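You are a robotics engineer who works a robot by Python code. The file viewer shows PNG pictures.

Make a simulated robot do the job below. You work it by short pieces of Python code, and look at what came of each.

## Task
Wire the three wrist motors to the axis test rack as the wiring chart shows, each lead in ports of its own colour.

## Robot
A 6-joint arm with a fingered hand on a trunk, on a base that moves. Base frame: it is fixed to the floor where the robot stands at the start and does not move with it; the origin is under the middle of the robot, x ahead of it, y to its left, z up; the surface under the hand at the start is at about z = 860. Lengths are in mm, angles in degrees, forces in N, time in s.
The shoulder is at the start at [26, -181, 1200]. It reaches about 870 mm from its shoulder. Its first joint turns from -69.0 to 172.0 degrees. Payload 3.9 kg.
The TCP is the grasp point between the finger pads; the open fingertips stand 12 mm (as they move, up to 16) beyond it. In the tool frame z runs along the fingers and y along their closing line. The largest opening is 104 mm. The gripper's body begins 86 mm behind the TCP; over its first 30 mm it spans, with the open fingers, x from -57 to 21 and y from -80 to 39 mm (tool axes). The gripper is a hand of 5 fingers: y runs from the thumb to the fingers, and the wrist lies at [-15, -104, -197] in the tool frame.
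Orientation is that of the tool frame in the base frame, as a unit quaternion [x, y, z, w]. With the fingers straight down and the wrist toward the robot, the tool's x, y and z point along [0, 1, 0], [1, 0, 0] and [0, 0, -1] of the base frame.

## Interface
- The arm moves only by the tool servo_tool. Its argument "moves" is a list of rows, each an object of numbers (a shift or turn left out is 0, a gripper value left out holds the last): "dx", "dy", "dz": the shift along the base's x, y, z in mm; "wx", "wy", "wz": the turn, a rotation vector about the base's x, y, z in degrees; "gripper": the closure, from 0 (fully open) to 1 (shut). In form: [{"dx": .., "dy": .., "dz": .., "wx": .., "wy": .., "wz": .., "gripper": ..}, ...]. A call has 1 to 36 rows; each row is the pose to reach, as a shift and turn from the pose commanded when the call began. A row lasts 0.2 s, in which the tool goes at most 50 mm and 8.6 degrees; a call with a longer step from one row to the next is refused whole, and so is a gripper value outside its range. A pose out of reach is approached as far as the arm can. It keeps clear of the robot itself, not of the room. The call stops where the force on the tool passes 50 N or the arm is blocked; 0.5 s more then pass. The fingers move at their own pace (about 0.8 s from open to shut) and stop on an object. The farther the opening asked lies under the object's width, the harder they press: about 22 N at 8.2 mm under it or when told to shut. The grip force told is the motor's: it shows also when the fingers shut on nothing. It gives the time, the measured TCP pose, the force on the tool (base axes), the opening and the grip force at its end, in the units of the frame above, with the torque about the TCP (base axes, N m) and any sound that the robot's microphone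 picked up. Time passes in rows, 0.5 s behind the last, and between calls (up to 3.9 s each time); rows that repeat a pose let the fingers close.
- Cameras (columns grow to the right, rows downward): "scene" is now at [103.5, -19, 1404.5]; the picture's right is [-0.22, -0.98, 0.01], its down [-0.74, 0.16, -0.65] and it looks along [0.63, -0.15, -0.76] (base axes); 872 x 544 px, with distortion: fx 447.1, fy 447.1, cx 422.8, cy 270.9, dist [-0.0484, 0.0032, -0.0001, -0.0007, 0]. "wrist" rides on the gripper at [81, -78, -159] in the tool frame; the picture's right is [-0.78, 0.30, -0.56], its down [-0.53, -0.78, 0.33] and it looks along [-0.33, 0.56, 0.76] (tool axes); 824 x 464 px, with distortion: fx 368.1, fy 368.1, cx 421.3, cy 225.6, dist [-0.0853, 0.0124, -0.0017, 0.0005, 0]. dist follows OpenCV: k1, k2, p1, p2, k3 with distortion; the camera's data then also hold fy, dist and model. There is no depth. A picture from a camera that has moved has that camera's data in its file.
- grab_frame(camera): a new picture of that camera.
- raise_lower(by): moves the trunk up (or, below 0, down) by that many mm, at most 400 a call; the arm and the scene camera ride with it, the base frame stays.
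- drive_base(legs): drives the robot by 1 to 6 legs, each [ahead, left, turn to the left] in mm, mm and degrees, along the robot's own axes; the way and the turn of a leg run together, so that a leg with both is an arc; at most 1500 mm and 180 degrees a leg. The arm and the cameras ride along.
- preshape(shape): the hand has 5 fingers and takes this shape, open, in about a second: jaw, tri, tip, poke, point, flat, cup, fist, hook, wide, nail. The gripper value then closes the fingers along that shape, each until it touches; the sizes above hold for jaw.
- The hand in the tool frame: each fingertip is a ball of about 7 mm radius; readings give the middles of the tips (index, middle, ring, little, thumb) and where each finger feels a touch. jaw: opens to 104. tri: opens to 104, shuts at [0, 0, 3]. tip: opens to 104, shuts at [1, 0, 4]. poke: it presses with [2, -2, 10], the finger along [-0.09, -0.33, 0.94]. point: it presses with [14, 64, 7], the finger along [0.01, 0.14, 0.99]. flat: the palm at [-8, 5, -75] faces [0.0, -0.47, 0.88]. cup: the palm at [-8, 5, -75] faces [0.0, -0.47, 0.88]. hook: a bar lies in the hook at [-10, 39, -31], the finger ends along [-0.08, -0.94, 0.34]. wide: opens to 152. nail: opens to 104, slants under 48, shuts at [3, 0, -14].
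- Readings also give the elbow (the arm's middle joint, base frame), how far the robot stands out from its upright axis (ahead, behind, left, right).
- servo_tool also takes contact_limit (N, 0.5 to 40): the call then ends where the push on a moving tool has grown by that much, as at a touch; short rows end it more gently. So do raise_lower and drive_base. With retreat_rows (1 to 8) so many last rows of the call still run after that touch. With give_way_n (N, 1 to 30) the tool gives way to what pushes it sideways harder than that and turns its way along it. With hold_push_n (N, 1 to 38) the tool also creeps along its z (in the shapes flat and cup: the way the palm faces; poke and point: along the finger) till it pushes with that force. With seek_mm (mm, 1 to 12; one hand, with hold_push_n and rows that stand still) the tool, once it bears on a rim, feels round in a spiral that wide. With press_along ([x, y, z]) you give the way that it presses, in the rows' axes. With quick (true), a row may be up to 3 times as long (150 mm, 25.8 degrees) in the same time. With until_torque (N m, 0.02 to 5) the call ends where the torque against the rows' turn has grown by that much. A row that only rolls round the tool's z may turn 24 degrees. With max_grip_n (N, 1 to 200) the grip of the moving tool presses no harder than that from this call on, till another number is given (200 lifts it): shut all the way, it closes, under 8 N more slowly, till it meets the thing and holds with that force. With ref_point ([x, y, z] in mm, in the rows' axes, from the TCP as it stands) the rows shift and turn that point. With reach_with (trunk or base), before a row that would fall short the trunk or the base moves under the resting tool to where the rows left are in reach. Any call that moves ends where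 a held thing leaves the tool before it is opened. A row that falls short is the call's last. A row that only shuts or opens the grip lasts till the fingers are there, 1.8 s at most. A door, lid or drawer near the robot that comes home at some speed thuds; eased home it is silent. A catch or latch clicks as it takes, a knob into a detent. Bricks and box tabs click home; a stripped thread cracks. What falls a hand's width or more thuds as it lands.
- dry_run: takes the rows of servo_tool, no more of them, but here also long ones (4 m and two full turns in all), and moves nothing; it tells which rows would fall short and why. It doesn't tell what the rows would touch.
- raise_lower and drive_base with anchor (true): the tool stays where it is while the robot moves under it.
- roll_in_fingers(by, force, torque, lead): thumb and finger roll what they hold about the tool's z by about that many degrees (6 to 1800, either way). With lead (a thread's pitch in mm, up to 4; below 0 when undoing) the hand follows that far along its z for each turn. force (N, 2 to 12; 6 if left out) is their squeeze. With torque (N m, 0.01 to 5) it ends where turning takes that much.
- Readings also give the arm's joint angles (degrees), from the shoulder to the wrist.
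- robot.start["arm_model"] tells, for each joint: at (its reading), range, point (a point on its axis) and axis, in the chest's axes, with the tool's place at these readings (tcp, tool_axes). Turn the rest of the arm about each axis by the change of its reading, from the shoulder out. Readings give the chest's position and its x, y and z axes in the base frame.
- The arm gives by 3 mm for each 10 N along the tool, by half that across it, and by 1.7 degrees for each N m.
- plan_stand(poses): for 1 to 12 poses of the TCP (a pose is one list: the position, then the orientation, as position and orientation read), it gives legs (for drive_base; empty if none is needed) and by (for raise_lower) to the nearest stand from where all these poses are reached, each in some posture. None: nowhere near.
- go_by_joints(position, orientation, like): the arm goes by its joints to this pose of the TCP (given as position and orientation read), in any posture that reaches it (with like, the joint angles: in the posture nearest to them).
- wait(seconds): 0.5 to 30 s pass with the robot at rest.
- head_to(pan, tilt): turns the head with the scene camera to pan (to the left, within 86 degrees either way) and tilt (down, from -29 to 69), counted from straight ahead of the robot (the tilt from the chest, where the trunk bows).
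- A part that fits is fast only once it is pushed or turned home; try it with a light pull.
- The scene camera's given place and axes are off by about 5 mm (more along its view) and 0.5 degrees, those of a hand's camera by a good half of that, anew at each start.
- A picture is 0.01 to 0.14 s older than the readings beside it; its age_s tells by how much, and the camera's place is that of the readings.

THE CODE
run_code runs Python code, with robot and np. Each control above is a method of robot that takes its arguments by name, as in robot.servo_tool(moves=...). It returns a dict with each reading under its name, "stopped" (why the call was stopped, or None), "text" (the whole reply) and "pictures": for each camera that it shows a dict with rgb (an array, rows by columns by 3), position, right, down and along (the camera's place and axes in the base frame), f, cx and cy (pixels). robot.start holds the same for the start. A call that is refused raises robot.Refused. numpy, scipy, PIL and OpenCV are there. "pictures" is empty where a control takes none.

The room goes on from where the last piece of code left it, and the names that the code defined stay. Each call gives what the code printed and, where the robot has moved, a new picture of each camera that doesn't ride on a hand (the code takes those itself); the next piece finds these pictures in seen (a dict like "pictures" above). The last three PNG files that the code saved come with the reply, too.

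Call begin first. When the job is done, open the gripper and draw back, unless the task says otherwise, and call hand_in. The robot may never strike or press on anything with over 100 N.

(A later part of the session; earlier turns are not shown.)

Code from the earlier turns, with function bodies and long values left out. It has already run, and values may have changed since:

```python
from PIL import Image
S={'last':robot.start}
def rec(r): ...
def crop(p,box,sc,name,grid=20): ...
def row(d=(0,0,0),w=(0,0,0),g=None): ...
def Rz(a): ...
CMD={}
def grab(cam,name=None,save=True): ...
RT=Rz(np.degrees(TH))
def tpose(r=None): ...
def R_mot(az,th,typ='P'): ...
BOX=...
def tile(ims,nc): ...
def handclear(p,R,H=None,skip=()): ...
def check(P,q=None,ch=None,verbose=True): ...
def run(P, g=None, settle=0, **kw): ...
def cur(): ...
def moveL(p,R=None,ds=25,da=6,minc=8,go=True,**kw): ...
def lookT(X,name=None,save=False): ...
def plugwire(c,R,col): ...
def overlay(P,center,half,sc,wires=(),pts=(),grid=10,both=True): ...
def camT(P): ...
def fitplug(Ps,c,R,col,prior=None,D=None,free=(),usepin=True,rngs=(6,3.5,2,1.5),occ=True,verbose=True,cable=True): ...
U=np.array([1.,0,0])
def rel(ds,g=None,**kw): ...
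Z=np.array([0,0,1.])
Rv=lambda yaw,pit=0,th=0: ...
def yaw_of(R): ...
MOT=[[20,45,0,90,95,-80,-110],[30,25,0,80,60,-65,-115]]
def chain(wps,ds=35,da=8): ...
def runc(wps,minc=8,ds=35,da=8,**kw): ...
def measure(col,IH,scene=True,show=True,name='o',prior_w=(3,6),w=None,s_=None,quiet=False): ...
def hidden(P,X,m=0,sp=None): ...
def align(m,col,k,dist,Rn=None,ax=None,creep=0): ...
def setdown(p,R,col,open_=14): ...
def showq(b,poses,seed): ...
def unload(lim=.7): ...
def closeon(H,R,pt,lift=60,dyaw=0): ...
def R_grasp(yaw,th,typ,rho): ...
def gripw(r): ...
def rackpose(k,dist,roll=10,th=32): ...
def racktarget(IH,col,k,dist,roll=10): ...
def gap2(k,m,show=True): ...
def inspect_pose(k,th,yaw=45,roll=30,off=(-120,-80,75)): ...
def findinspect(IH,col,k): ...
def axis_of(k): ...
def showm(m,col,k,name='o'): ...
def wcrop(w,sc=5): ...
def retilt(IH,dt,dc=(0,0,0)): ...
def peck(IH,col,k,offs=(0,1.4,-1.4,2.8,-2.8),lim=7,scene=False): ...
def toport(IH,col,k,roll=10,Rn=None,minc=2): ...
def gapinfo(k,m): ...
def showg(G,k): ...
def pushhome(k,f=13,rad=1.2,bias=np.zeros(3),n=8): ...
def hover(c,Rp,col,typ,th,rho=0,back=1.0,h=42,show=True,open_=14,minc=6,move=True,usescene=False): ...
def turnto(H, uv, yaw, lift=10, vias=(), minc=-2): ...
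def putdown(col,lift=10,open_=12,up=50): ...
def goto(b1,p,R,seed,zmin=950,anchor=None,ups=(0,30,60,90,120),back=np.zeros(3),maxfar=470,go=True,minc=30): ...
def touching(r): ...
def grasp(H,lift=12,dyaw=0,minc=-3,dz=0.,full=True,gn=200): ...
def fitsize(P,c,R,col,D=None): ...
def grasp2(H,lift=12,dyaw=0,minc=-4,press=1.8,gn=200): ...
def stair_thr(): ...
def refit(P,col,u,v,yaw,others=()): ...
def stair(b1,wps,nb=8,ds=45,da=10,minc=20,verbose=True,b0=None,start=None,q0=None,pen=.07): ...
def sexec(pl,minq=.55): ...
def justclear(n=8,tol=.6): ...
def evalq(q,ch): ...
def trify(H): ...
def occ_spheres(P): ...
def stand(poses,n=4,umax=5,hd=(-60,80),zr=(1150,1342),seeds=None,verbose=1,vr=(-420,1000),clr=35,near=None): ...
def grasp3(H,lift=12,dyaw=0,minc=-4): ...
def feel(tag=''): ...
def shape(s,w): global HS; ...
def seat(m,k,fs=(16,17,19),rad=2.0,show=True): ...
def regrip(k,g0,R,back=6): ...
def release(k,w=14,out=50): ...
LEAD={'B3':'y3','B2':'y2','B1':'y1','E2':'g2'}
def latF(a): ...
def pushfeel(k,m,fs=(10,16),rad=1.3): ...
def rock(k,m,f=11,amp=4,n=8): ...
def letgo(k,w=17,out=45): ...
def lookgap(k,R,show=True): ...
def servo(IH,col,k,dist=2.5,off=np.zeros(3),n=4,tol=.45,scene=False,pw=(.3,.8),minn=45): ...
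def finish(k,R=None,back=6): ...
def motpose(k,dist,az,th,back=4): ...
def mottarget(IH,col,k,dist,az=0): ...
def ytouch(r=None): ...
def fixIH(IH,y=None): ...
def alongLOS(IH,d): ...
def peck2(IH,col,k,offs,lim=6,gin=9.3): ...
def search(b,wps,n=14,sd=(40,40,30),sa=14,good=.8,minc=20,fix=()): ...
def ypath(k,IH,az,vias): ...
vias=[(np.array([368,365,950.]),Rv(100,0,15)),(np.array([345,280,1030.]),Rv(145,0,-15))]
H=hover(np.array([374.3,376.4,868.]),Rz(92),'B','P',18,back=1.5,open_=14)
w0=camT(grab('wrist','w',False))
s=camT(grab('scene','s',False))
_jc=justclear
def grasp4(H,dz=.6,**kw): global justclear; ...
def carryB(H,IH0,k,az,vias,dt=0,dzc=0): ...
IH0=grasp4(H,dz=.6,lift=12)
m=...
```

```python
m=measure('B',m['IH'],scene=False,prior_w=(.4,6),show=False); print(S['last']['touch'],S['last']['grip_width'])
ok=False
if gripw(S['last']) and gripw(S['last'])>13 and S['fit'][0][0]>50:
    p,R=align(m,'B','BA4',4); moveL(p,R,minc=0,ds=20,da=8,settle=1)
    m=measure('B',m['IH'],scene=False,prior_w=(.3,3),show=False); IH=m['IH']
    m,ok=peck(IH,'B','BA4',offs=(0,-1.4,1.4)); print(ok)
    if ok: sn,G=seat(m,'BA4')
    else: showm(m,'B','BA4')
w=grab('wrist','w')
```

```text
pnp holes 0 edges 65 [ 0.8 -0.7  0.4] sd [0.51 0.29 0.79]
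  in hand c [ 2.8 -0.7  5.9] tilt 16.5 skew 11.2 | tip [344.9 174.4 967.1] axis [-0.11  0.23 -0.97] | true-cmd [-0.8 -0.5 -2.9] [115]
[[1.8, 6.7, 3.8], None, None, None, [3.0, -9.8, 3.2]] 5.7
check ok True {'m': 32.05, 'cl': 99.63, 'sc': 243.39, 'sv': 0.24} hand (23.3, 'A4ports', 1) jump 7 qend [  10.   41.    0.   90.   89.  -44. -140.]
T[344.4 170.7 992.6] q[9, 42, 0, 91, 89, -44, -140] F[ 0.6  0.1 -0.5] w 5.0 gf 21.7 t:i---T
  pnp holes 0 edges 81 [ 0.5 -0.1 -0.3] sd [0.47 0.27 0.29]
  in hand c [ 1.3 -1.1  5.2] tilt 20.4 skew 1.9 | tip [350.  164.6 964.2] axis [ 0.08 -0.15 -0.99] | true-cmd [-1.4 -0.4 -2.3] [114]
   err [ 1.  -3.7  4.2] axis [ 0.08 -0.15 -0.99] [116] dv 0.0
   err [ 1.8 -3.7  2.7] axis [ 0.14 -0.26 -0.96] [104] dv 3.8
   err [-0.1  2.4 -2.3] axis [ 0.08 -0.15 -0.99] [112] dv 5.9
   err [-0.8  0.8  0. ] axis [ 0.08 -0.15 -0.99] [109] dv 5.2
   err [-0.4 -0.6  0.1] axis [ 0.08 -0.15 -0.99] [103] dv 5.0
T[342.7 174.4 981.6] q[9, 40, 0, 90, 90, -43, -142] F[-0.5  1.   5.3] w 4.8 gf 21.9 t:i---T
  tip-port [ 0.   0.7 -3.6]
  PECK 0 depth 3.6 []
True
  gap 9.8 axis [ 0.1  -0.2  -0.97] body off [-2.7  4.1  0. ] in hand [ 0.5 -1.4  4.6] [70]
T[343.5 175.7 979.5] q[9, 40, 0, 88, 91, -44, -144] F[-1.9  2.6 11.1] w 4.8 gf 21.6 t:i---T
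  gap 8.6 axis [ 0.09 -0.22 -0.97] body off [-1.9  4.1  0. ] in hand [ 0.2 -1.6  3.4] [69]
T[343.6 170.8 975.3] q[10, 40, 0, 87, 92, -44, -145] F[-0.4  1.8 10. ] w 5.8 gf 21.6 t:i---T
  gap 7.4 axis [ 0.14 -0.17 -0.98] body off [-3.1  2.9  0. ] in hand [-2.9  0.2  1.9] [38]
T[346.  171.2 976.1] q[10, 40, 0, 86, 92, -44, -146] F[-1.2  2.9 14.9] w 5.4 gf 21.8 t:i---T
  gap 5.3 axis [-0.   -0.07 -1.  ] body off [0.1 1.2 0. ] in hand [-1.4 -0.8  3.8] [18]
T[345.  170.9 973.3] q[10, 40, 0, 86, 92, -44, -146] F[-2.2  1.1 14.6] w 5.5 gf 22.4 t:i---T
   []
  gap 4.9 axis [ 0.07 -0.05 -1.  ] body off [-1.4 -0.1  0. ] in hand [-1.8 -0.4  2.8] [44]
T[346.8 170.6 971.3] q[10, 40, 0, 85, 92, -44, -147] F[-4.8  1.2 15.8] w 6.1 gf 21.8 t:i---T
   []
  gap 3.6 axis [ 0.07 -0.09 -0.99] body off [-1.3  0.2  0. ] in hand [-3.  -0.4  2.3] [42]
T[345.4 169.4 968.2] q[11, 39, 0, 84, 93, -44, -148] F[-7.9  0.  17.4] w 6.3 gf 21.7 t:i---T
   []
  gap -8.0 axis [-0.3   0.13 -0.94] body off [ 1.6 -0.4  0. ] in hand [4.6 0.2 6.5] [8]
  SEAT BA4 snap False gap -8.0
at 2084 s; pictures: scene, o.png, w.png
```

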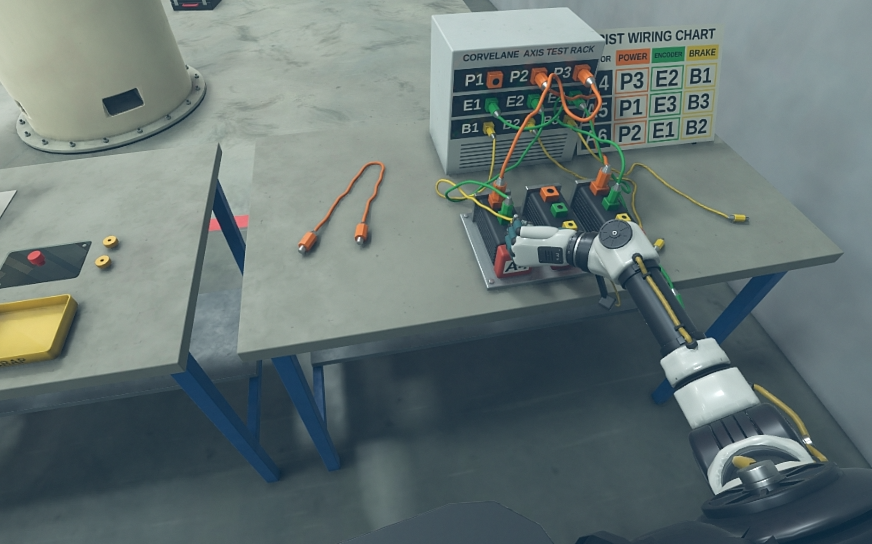

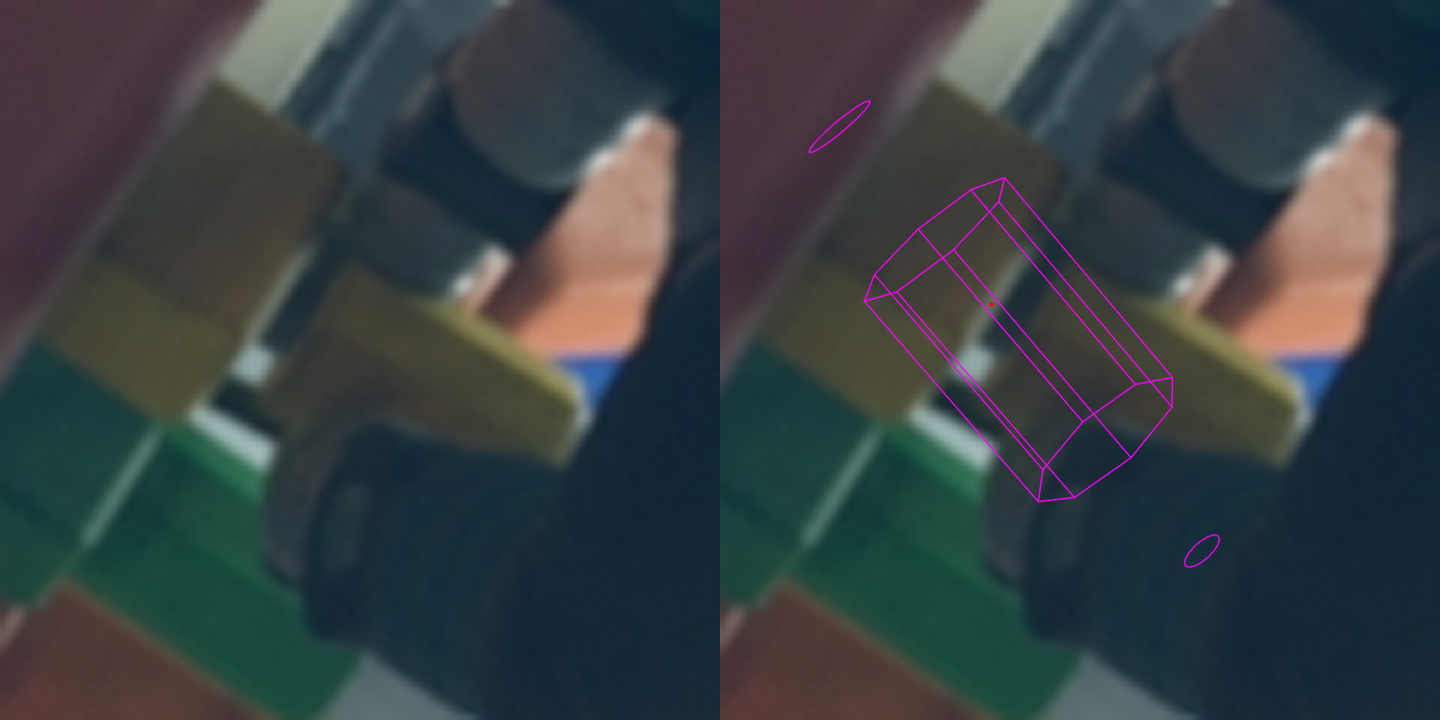

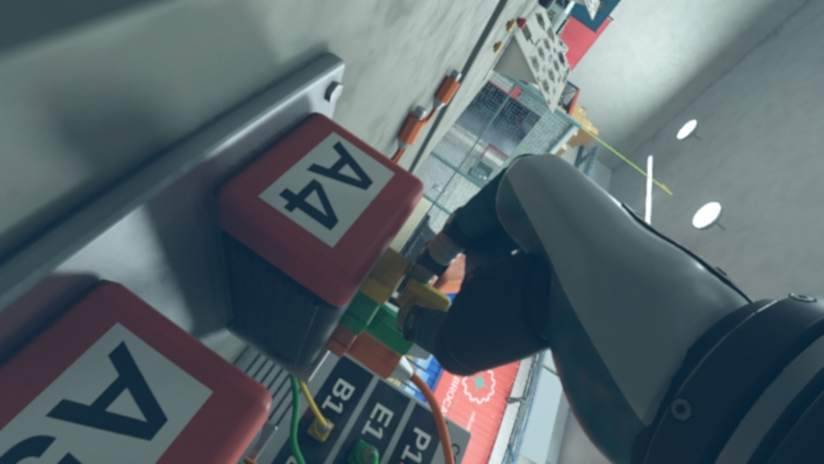

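```python
Rf=R_mot(5,30)
letgo('BA4',w=15,out=40)
g0=lookgap('BA4',Rf); w=grab('wrist','w')
```

```text
T[345.2 169.3 969.6] q[10, 40, 0, 86, 92, -44, -147] F[-1.8  0.2 10.1] w 6.3 gf 21.5 t:i---T
T[345.  169.1 970. ] q[10, 40, 0, 86, 92, -44, -146] F[-1.9  2.1  5.8] w 6.2 gf 21.7 t:i---T
T[345.  170.3 969.1] q[10, 40, 0, 86, 92, -44, -146] F[-0.3  1.   3.8] w 6.2 gf 22.6 t:i---T
T[345.3 170.2 969.1] q[10, 40, 0, 87, 92, -44, -146] F[-0.3  0.1  1. ] w 29.1 gf 0.0 mF[-0.   0.4  0.6]
T[ 307.5  166.8 1019.8] q[-1, 52, 0, 102, 93, -35, -133] F[-0.5  1.1  1.2] w 29.2 gf 0.0
   []
check ok True {'m': 43.93, 'cl': 144.17, 'sc': 266.01, 'sv': 0.22} hand (57.6, 'A4ports', 0) jump 5 qend [   8.   50.    0.   96.   94.  -49. -118.]
T[ 313.7  167.2 1023.1] q[7, 51, 0, 97, 94, -48, -117] F[ 0.6  0.5 -0.4] w 29.2 gf 0.0
  gap 6.5 [ 0.07 -0.01 -1.  ]
at 2093 s; pictures: scene, o1.png, w.png
```

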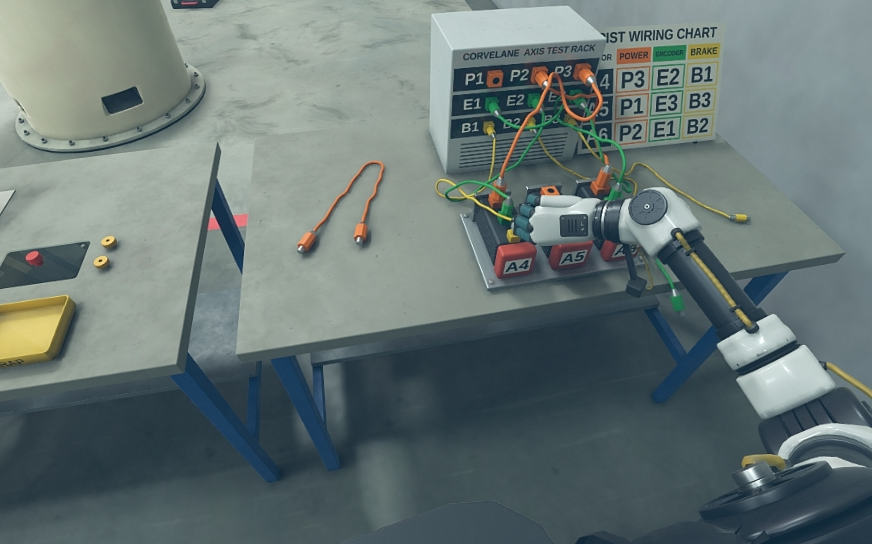

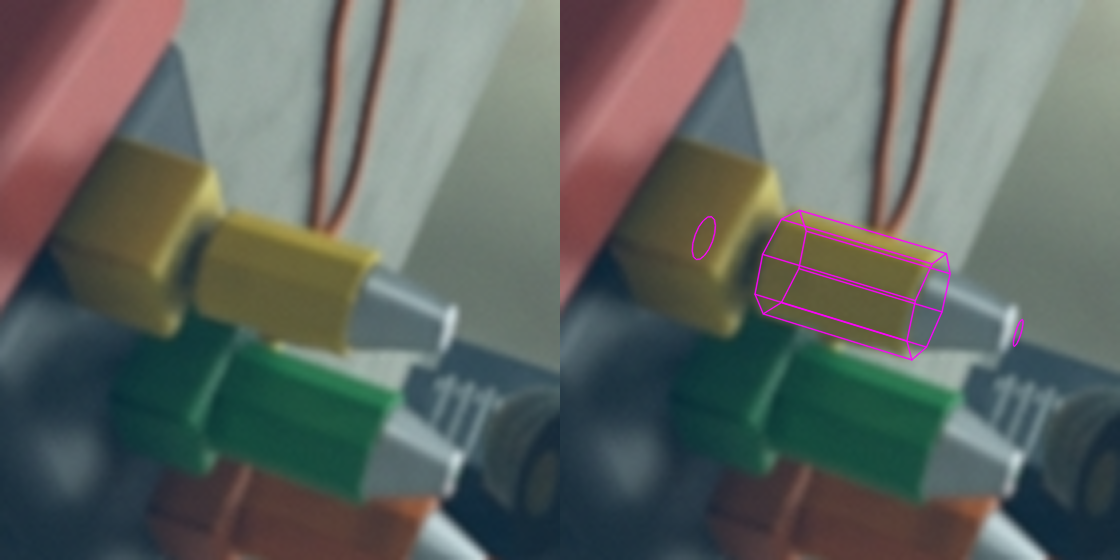

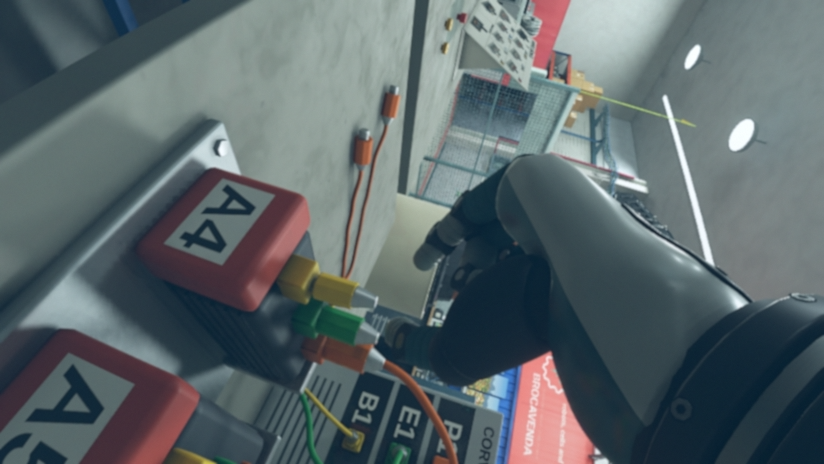

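```python
m=regrip('BA4',5.8,Rf,back=5.5); print(S['last']['touch'],m['IH'][0])
sn,G=seat(m,'BA4')
```

```text
check ok True {'m': 49.17, 'cl': 119.12, 'sc': 263.43, 'sv': 0.27} hand (31.9, 'A4ports', 7) jump 4 qend [  10.   46.    0.   91.   93.  -51. -123.]
T[322.4 167.1 995.9] q[9, 46, 0, 92, 93, -50, -122] F[0.2 0.1 0. ] w 29.2 gf 0.0
T[344.5 169.  983.8] q[15, 41, 0, 85, 90, -54, -126] F[-0.   0.1 -0.5] w 29.2 gf 0.1
  regrip err [-1.5  0.3  0.2]
T[345.5 169.3 983.5] q[16, 41, 0, 84, 90, -55, -126] F[ 0.2  0.3 -0.6] w 29.2 gf 0.0
T[345.7 169.1 983.6] q[16, 41, 0, 84, 90, -55, -126] F[0.9 0.  0. ] w 9.8 gf 21.7 t:i---T mF[ 0.2 -0.1  0.3]
[[0.8, 7.9, 5.0], None, None, None, [-0.5, -7.3, 2.9]] [ 4.92 -0.03  5.97]
  gap 4.0 axis [ 0.02  0.01 -1.  ] body off [-0.5  0.2  0. ] in hand [6.7 0.2 6.6] [81]
T[345.7 167.5 978.2] q[16, 40, 0, 83, 91, -54, -128] F[-0.6 -1.1 12.4] w 9.7 gf 22.4 t:i---T
  heard: snap
   ['heard: snap']
  gap 0.7 axis [ 0.05 -0.01 -1.  ] body off [-0.9  0.2  0. ] in hand [4.6 0.2 5.4] [57]
  SEAT BA4 snap True gap 0.7
at 2100 s; pictures: scene, o.png
```

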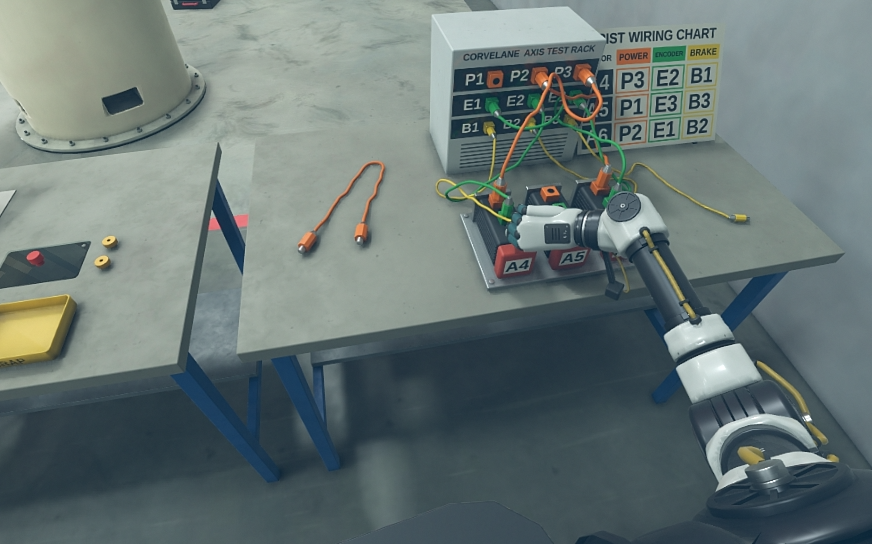

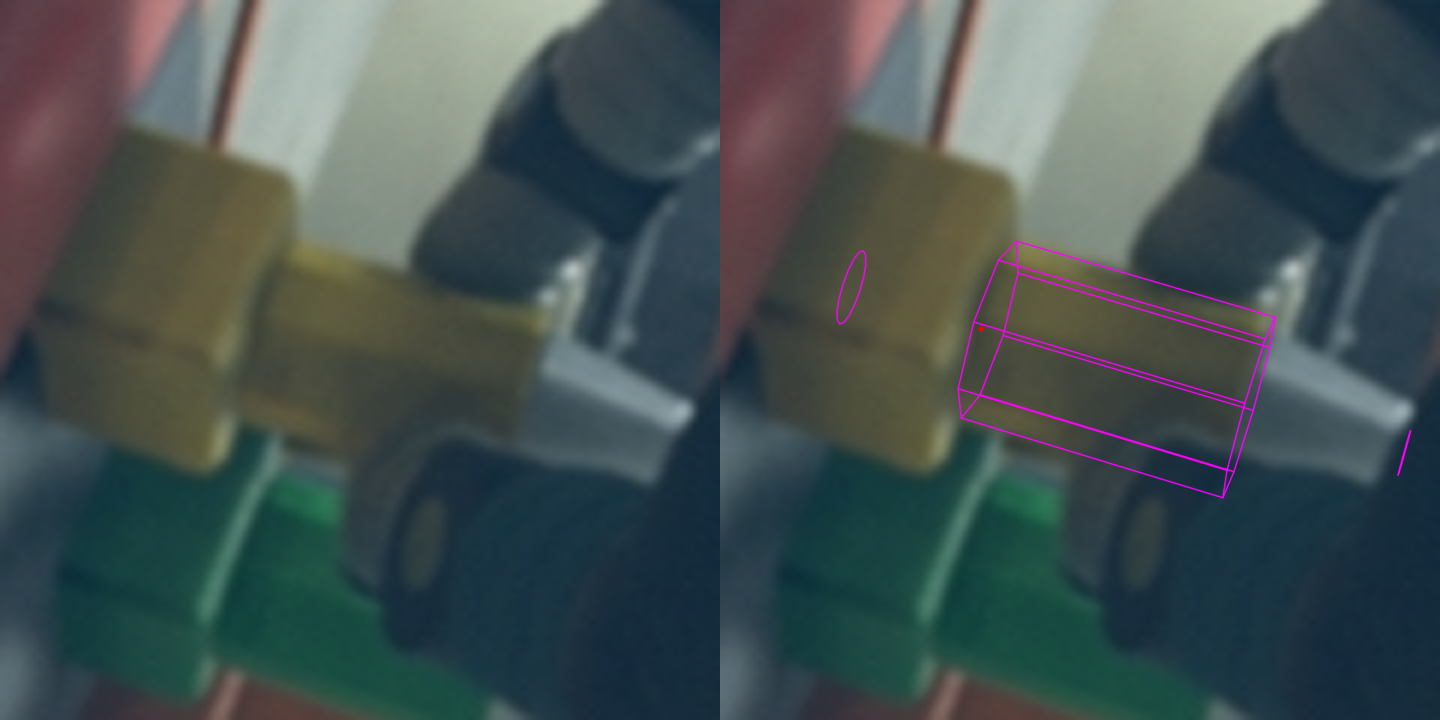

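```python
LEAD['BA4']='y1'
release('BA4')
rel([Z*15-U*5,Z*35-U*10,Z*60-U*10],contact_limit=6)
BOX['BA4cord']=([345,165,980],[420,235,1010])
s=lookT(np.array([480,400,880.]),'s')
c1,R1=refit(s,'P',490,450,170); c2_,R2_=refit(s,'P',500,560,155)
Image.fromarray(tile(overlay(s,(c1+c2_)/2,70,5,plugwire(c1,R1,'P')+plugwire(c2_,R2_,'P'),grid=0),2)).save('o.png')
Rg=R_grasp(yaw_of(R1),18,'P',0); pg=np.r_[c1[:2],876]
b,qs,cost=stand([(pg,Rg),(pg+Z*80,Rg)],n=3,zr=1339,near=[-60,480,36]); print(handclear(pg,Rg,skip=('table',)))
```

```text
T[346.8 169.1 978.4] q[16, 41, 0, 83, 90, -54, -128] F[ 1.2 -0.3  9.5] w 9.3 gf 21.3 t:i---T
T[346.1 167.  978.5] q[16, 41, 0, 83, 90, -55, -127] F[-0.1 -0.3  5.1] w 9.4 gf 21.7 t:i---T
T[347.6 168.4 978.8] q[16, 41, 0, 83, 90, -55, -127] F[0.9 0.4 0.3] w 28.5 gf 0.1 mF[-0.  -0.1  0.5]
T[ 302.6  164.4 1031.2] q[4, 55, 0, 100, 97, -45, -117] F[-0.8 -0.6 -0.7] w 28.5 gf 0.1
   []
T[ 291.9  163.7 1090.6] q[1, 67, 0, 107, 103, -38, -109] F[-0.5  0.2 -0.4] w 28.5 gf 0.1
  fit P [489.3 453.9 872.3] axis [-0.97  0.23 -0.06] yaw 166.7 n [44] mad 0.15 sd [0.56 0.19 0.4  1.1  0.88]
  fit P [502.5 560.7 872.3] axis [-0.87  0.5   0.01] yaw 150.3 n [30] mad 0.17 sd [1.03 0.62 0.4  0.77 2.1 ]
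  cost 0.1 base [ -65.  529.   36. 1339.]
       [10, 43, 0, 80, 81, -79, -45] m 36 cl 35 sc 261 sv 0.28 det -1.0
       [8, 52, 0, 92, 88, -79, -34] m 36 cl 77 sc 286 sv 0.25 det -0.8
(114.2, 'EA4cord', 40)
at 2112 s; pictures: scene, o.png
```

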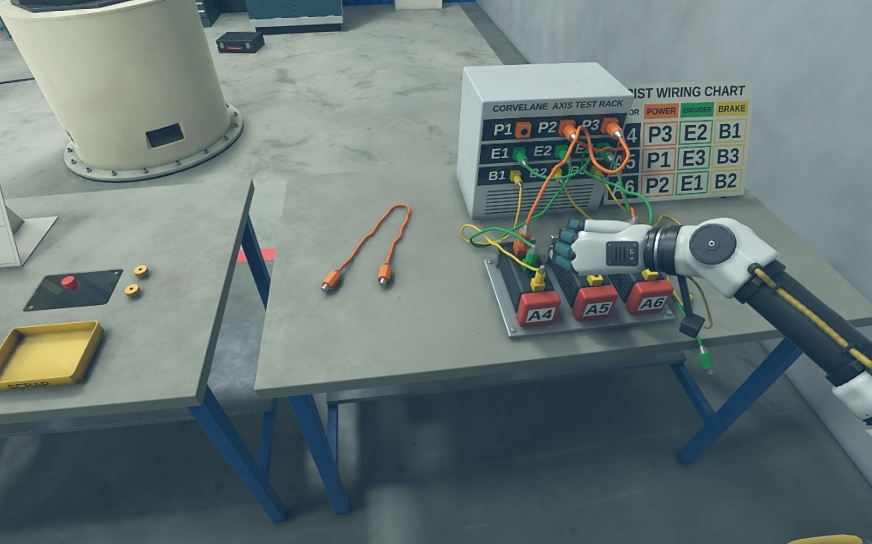

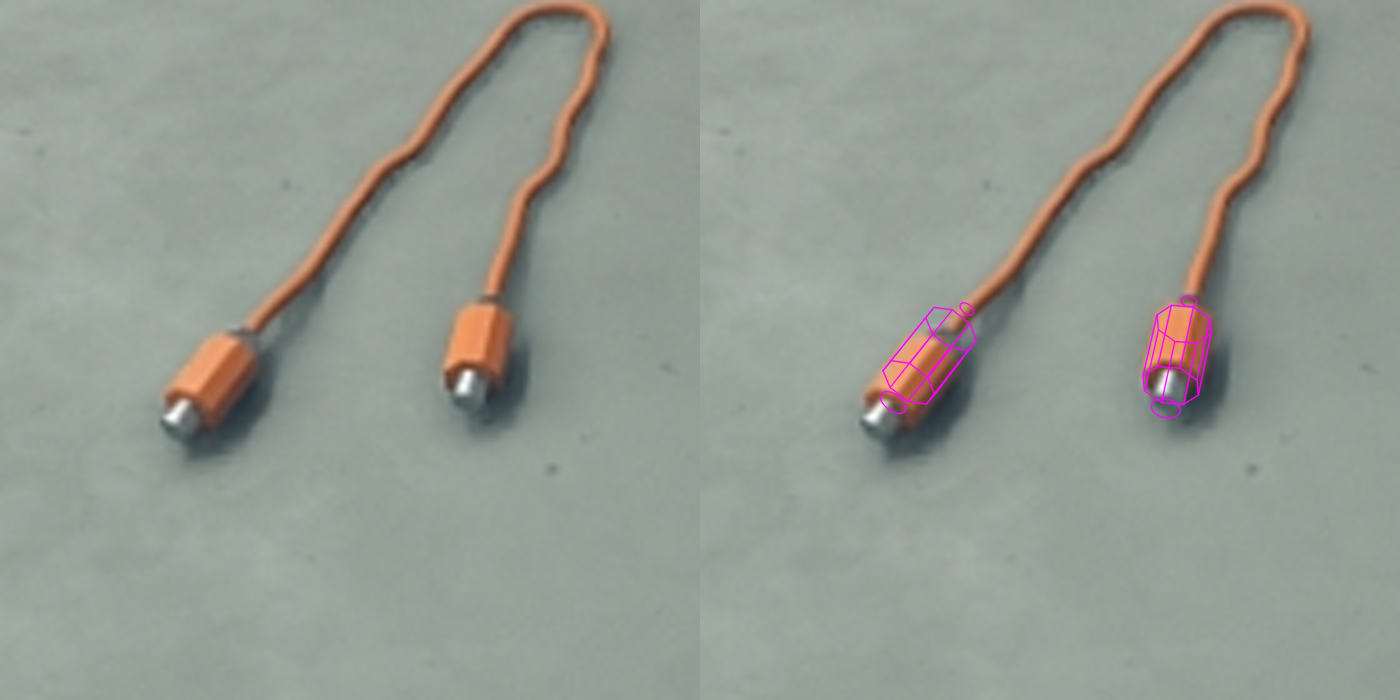

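```python
wps=[(np.array([330,260,1120.]),Rv(180,0,18-60)),(np.array([430,400,1060.]),Rv(172,0,0)),(pg+Z*100,Rg)]
pl=search(b,wps,minc=30,n=8); shape('tri',37); sexec(pl)
H=hover(c1,R1,'P','P',18,back=5,open_=14)
```

```text
search 1 tries 1 s [[330.0, 260.0, 1120.0], [430.0, 400.0, 1060.0], [489.0, 454.0, 976.0]]
  stair quality 1.00 hand 88 [('a', 6), ('b', [-169.0, 505.0, 21.0]), ('a', 1), ('b', [-143.0, 511.0, 25.0]), ('a', 4), ('b', [-65.0, 529.0, 36.0])] qend [  8.  55.   0.  94.  91. -79. -32.]
T[ 291.9  163.7 1090.5] q[1, 67, 0, 107, 103, -38, -110] F[0.2 0.2 0.1] w 35.3 gf 0.0 mF[-0.1 -0.2  0. ]
T[ 392.   346.3 1084.6] q[54, 9, 0, 67, 41, -98, -75] F[ 0.4 -1.1 -0.3] w 35.4 gf 0.0
T[ 410.9  373.  1070.9] q[27, 39, 0, 103, 69, -96, -45] F[-0.4 -0.7  0. ] w 35.4 gf 0.0
T[491.3 453.6 973.1] q[49, 23, 0, 51, 56, -99, -53] F[-0.3  0.7  0.3] w 35.4 gf 0.0
check ok True {'m': 36.22, 'cl': 57.58, 'sc': 282.57, 'sv': 0.25} hand (44.2, 'table', 45) jump 3 qend [  6.  51.   0.  88.  87. -78. -40.]
T[486.2 437.  918.3] q[6, 51, 0, 89, 88, -78, -39] F[ 0.   0.4 -0.4] w 35.4 gf 0.0 mF[-0.3 -0.1 -0.2]
  fit P [493.4 453.8 872.4] axis [-0.97  0.24 -0.03] yaw 166.1 n [193] mad 0.44 sd [0.08 0.07 0.07 0.5  0.27]
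  cam-cmd [1.5 1.2 0.2] shift [ 4.1 -0.2  0.1]
at 2131 s; pictures: scene, o.png
```

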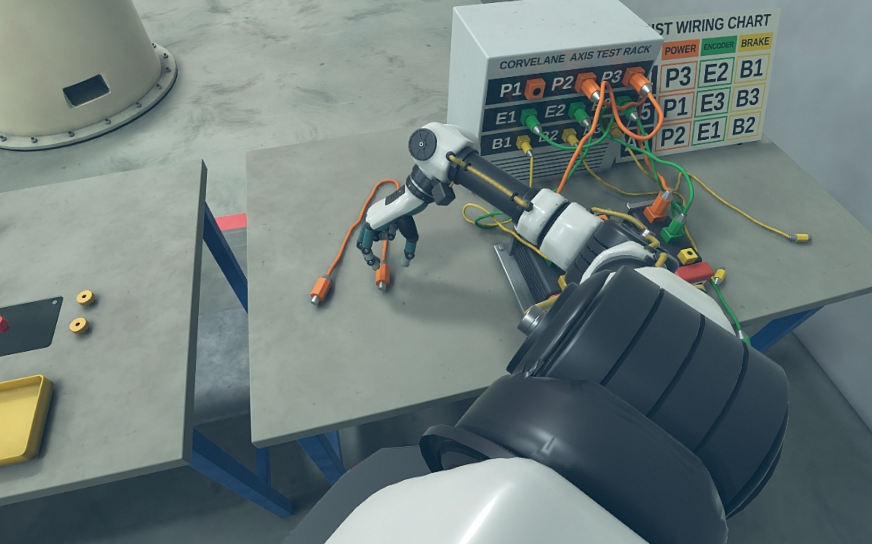

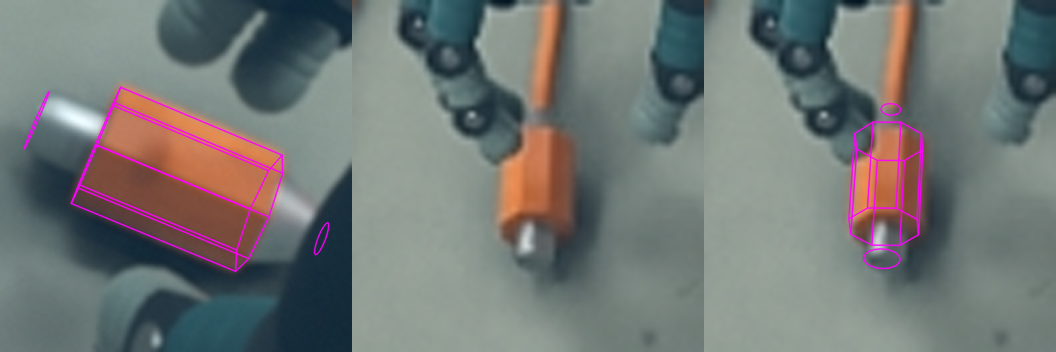

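```python
IH0=grasp3(H); print(H['ok'])
IH0=(np.array([IH0[0][0],ytouch(),IH0[0][2]]),IH0[1])
m=measure('P',IH0,scene=True,prior_w=(1.5,6)); IH=alongLOS(m['IH'],2.5); print(IH[0])
BOX['EA6cord']=([395,-110,995],[480,-50,1060])
print([(az,handclear(*mottarget(IH,'P','PA5',-13,az),skip=('A5ports','A5body'))) for az in (-20,-10,0,10)])
pm,Rm=mottarget(IH,'P','PA5',30,-5); pm2,_=mottarget(IH,'P','PA5',-13,-5)
b2,qs2,cost2=stand([(pm,Rm),(pm2,Rm),(pm+np.array([0,80,150]),Rm)],n=2,zr=1339,seeds=MOT,near=[-216,260,8])
```

```text
check ok True {'m': 34.82, 'cl': 34.68, 'sc': 262.98, 'sv': 0.27} hand (6.8, 'table', 45) jump 3 qend [ 11.  43.   0.  79.  80. -80. -44.]
T[498.6 452.2 879.3] q[11, 43, 0, 80, 80, -80, -44] F[1.  0.5 0.2] w 35.4 gf 0.1
T[498.8 452.  876.1] q[12, 42, 0, 79, 80, -80, -45] F[-0.3  0.1  0. ] w 35.3 gf 0.1
  STOPPED: stopped in row 6: the force on the tool changed by as much as was asked; the commanded pos t:-m---
    [None, [-12.1, 24.5, 12.4], None, None, None]
  clear at 876.3 (touch 876.0)
T[498.7 451.8 876.3] q[12, 42, 0, 79, 80, -80, -45] F[-0.4 -0.3 -0.1] w 18.3 gf 21.9 t:im--T mF[ 0.1 -0.1  0.3]
T[499.5 453.4 887.8] q[11, 44, 0, 81, 81, -80, -43] F[-0.9  0.6 -0.1] w 18.7 gf 21.9 t:im--T mF[ 0.3 -0.3 -0.3]
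  IH [ 4.7 -0.3  5.2] touch widths [24.2 23.8 24.1 23.5] [[7.8, 11.7, 4.7], [-9.1, 13.1, 3.4], None, None, [0.5, -11.8, 1.9]]
True
  pnp holes 0 edges 0 [0. 0. 0.] sd [1. 1. 1.]
  in hand c [4.8 0.5 4.4] tilt 17.0 skew 0.7 | tip [463.8 460.3 886. ] axis [-0.97  0.25  0.02] | true-cmd [ 0.  -2.8  0.3] [187, 32]
[3.88 1.52 6.5 ]
[(-20, (6.6, 'PA4cord', 48)), (-10, (14.0, 'PA4cord', 48)), (0, (22.2, 'PA4cord', 48)), (10, (7.0, 'A6body', 41))]
  cost 0.1 base [-197.  218.   12. 1339.]
       [8, 21, 0, 104, 48, -38, -105] m 39 cl 51 sc 137 sv 0.28 det -0.7
       [7, 20, 0, 98, 54, -34, -113] m 36 cl 42 sc 131 sv 0.25 det -0.7
       [24, 6, 0, 116, 27, -65, -92] m 23 cl 173 sc 119 sv 0.36 det -0.8
at 2140 s; pictures: scene, o.png
```

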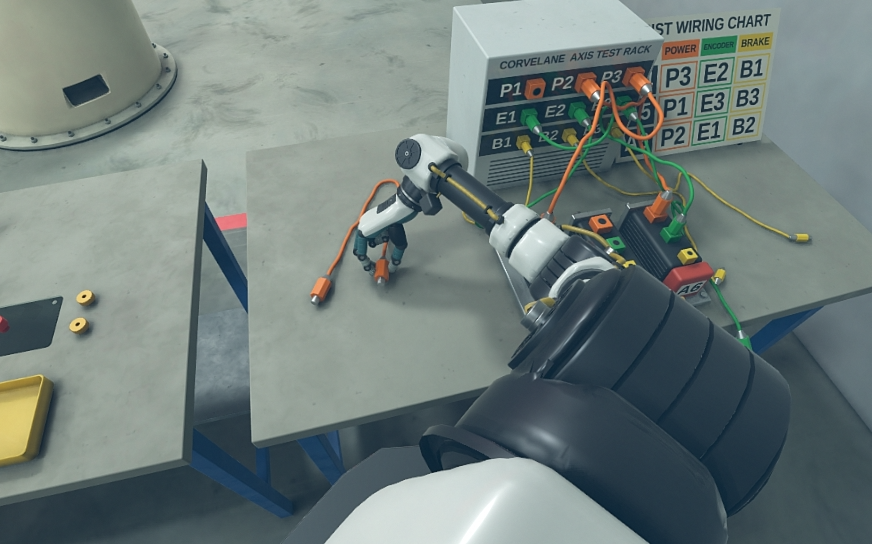

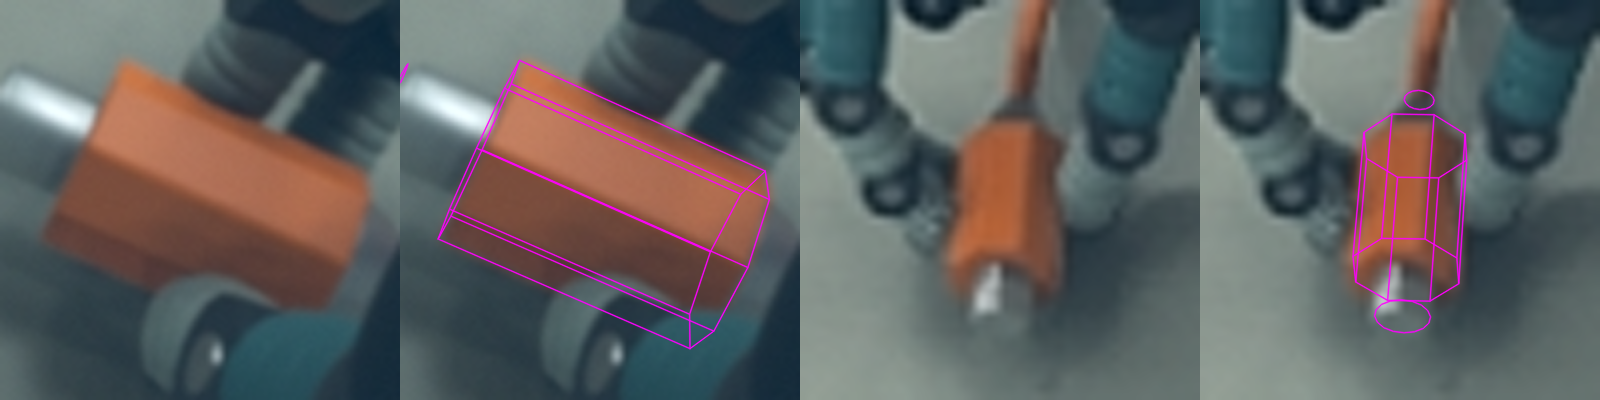

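```python
pm,Rm=mottarget(IH,'P','PA5',30,-2)
r=runc([(np.array([500,450,965.]),cur()[1])],contact_limit=4); assert not r['stopped']
wps=[(np.array([510,390,1090.]),Rv(175,0,18-30)),(np.array([470,200,1160.]),Rv(178,0,18-75)),(np.array([445,60,1130.]),Rm),(pm+Z*30,Rm)]
pl=search(b2,wps,minc=10,n=8,fix=(2,)); sexec(pl)
m=measure('P',IH,scene=False,prior_w=(.15,8)); Image.fromarray(m['w']['rgb']).save('w.png'); s=lookT(np.array([500,250,900.]),'s')
```

```text
check ok True {'m': 33.7, 'cl': 49.29, 'sc': 272.23, 'sv': 0.25} hand (39.8, 'table', 45) jump 4 qend [ 10.  52.   0.  90.  88. -81. -34.]
T[498.6 448.3 966.3] q[9, 54, 0, 92, 89, -80, -33] F[-0.1  0.5 -0.7] w 18.3 gf 21.9 t:im--T
  search 1 tries 1 s [[510.0, 390.0, 1090.0], [470.0, 200.0, 1160.0], [445.0, 60.0, 1130.0], [448.0, 52.0, 1054.0]]
  stair quality 1.00 hand 23 [('a', 1), ('b', [-129.0, 375.0, 24.0]), ('a', 4), ('b', [-180.0, 257.0, 15.0]), ('a', 4), ('b', [-197.0, 218.0, 12.0]), ('a', 6)] qend [  10.   25.    0.  107.   52.  -42. -103.]
T[502.2 435.6 996.6] q[2, 64, 0, 100, 94, -70, -34] F[-0.4 -0.1 -1. ] w 18.3 gf 21.7 t:im--T
T[ 501.7  350.5 1105.1] q[37, 20, 0, 101, 44, -99, -53] F[ 0.4 -0.1 -0.5] w 17.5 gf 22.0 t:im--T
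T[ 470.4  202.3 1160.5] q[30, 8, 0, 112, 30, -80, -81] F[-0.2  0.5 -0.5] w 17.4 gf 21.7 t:im--T
T[ 450.3   54.2 1055. ] q[10, 24, 0, 107, 51, -42, -103] F[-0.2  0.8 -0.7] w 17.2 gf 22.5 t:im--T
  pnp holes 3 edges 124 [ 0.   0.2 -0.4] sd [0.15 0.2  0.15]
  in hand c [ 3.9 -0.9  4.5] tilt 12.7 skew -0.8 | tip [ 449.2   50.  1019. ] axis [-0.07 -0.02 -1.  ] | true-cmd [ 0.4 -0.3  0.6] [177]
at 2162 s; pictures: scene, o.png, w.png
```

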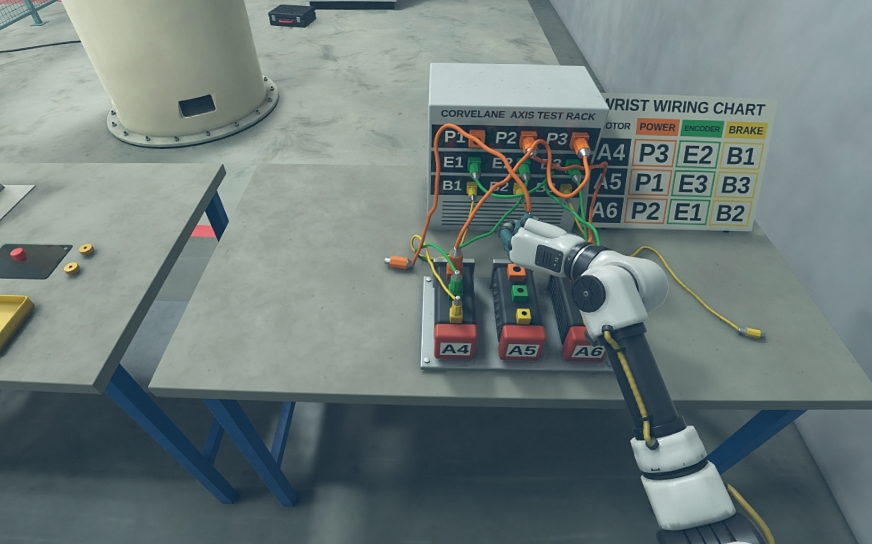

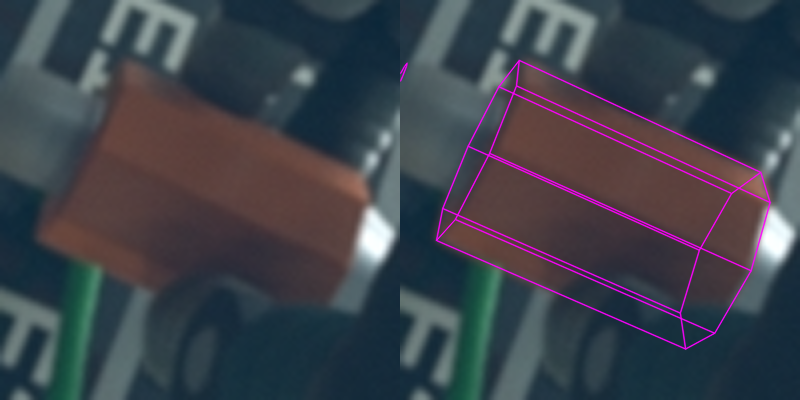

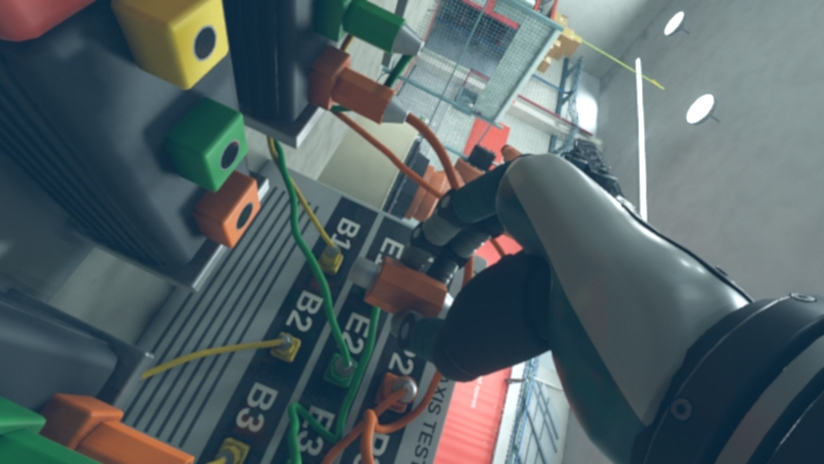

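```python
IH=retilt(m['IH'],2.5); m['IH']=IH; print(ytouch(rec(robot.wait(seconds=.5))))
p,R=align(m,'P','PA5',5); moveL(p,R,minc=0,settle=1,ds=12,contact_limit=5)
m,ok=peck2(IH,'P','PA5',[(2.2,0),(3.7,0),(.7,0),(5,0),(-.8,0)]); print(ok)
if ok: r=rock('PA5',m)
G=gapinfo('PA5',m); showg(G,'PA5')
```

```text
-0.9249999999999998
check ok True {'m': 38.57, 'cl': 43.23, 'sc': 141.62, 'sv': 0.24} hand (17.5, 'PA4cord', 48) jump 3 qend [   8.   22.    0.   99.   60.  -35. -117.]
T[451.1  56.3 999.9] q[8, 22, 0, 100, 59, -36, -116] F[-0.4  0.9 -0.9] w 16.4 gf 22.4 t:im--T
  PECK (2.2, 0) start l,t 1.9 0.0 | end l,t 1.8 0.8 | depth 0.7 gap 11.4 (n 135) F [-0.2 -0.2  2. ] []
  PECK (3.7, 0) start l,t 4.1 0.7 | end l,t 3.7 1.9 | depth 1.4 gap 11.6 (n 132) F [-0.1  0.6  2.7] []
  PECK (0.7, 0) start l,t 0.6 0.1 | end l,t 0.1 0.6 | depth 5.0 gap 7.7 (n 139) F [0.3 0.1 4. ] []
True
T[450.3  54.1 984.2] q[8, 22, 0, 98, 64, -34, -121] F[-0.1  1.   9.4] w 17.5 gf 21.7 t:im--T
  depth by hand 10.9 [] [8.9, 14.8, 2.5] [-0.5, -16.6, 3.1]
  gap 3.0 axis [ 0.02 -0.   -1.  ] body off [-2.5 -1.3  0. ] in hand [ 5.  -1.5  1.7] [127]
at 2182 s; pictures: scene, o.png
```

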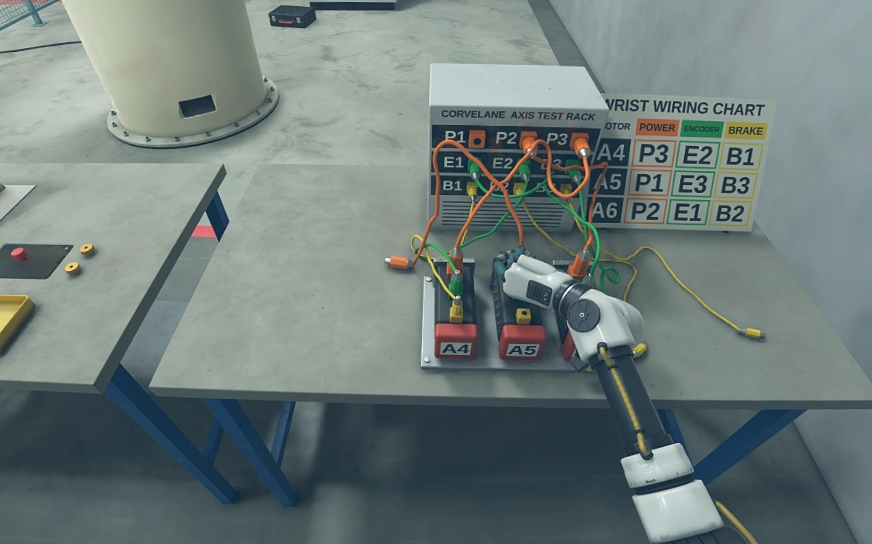

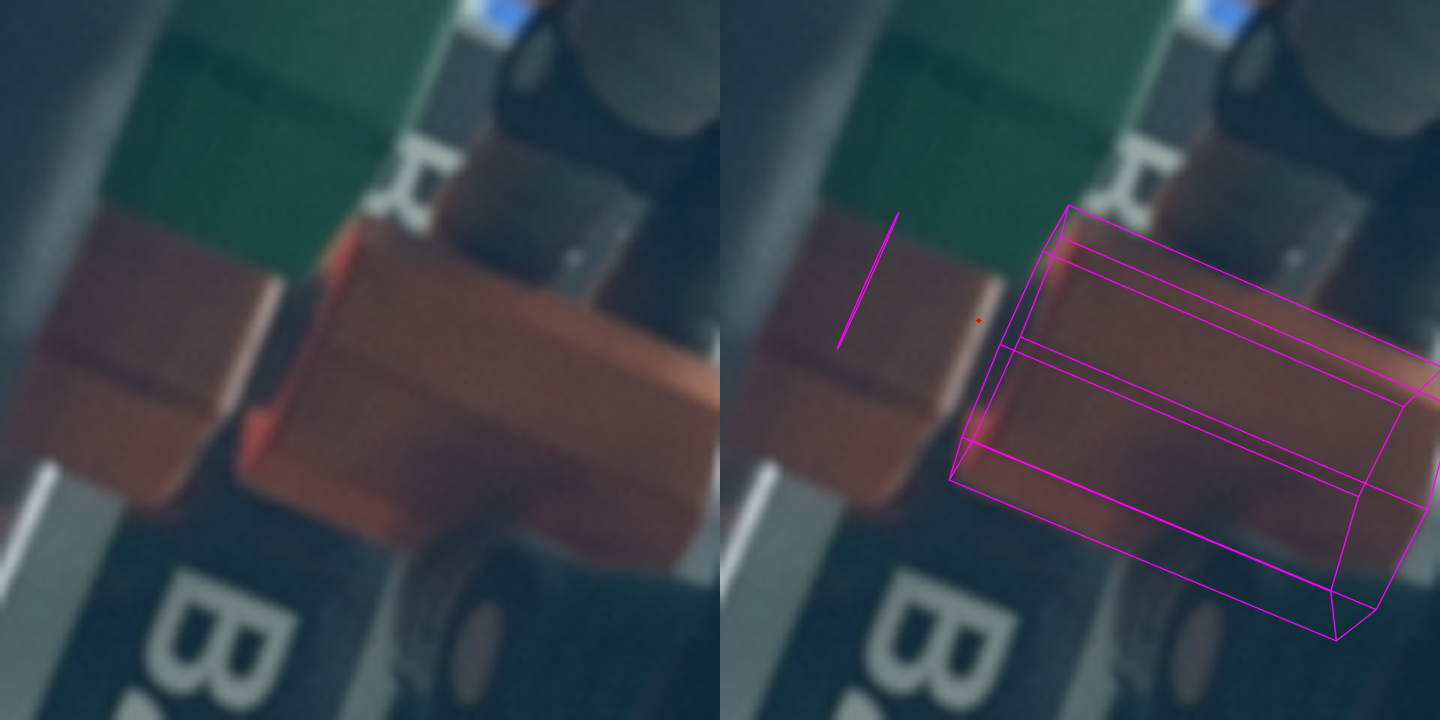

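```python
sn=pushfeel('PA5',m,fs=(16,17)); G=gapinfo('PA5',m); showg(G,'PA5')
if sn:
    LEAD['PA5']='o2'; release('PA5')
    rel([Z*15-U*10,Z*35-U*25,Z*60-U*35,Z*85-U*40],contact_limit=6)
    s=lookT(np.array([520,200,900.]),'s'); Image.fromarray(crop(s,(300,110,640,380),4,None,0)).save('o1.png')
```

```text
T[449.1  53.  980.2] q[8, 22, 0, 96, 65, -33, -123] F[-2.9 -0.8 14.9] w 17.7 gf 22.6 t:im--T
  heard: snap
   ['heard: snap']
  depth by hand 14.9 thumb [-0.5, -17.1, 1.5]
  gap -1.0 axis [-0.27 -0.13 -0.95] body off [1.1 0.2 0. ] in hand [2.8 0.3 5.4] [58]
T[449.   55.5 980.1] q[8, 22, 0, 97, 64, -33, -122] F[-1.2  0.1  9.9] w 17.6 gf 21.9 t:im--T
T[448.7  55.4 980.4] q[7, 22, 0, 97, 64, -34, -122] F[-0.1 -0.1  7.5] w 17.3 gf 21.8 t:im--T
T[449.6  54.5 981.4] q[8, 22, 0, 97, 64, -34, -122] F[ 0.3 -0.4 -0.1] w 38.0 gf 0.0 mF[-0.5 -0.   0.3]
T[ 401.8   55.7 1020.1] q[-1, 25, 0, 112, 53, -34, -106] F[ 0.1 -0.5  1.2] w 38.0 gf 0.1
   []
T[ 360.9   55.6 1105.1] q[-5, 33, 0, 129, 41, -39, -84] F[-0.4 -0.1  0.4] w 38.0 gf 0.1
at 2198 s; pictures: scene, o.png, o1.png
```

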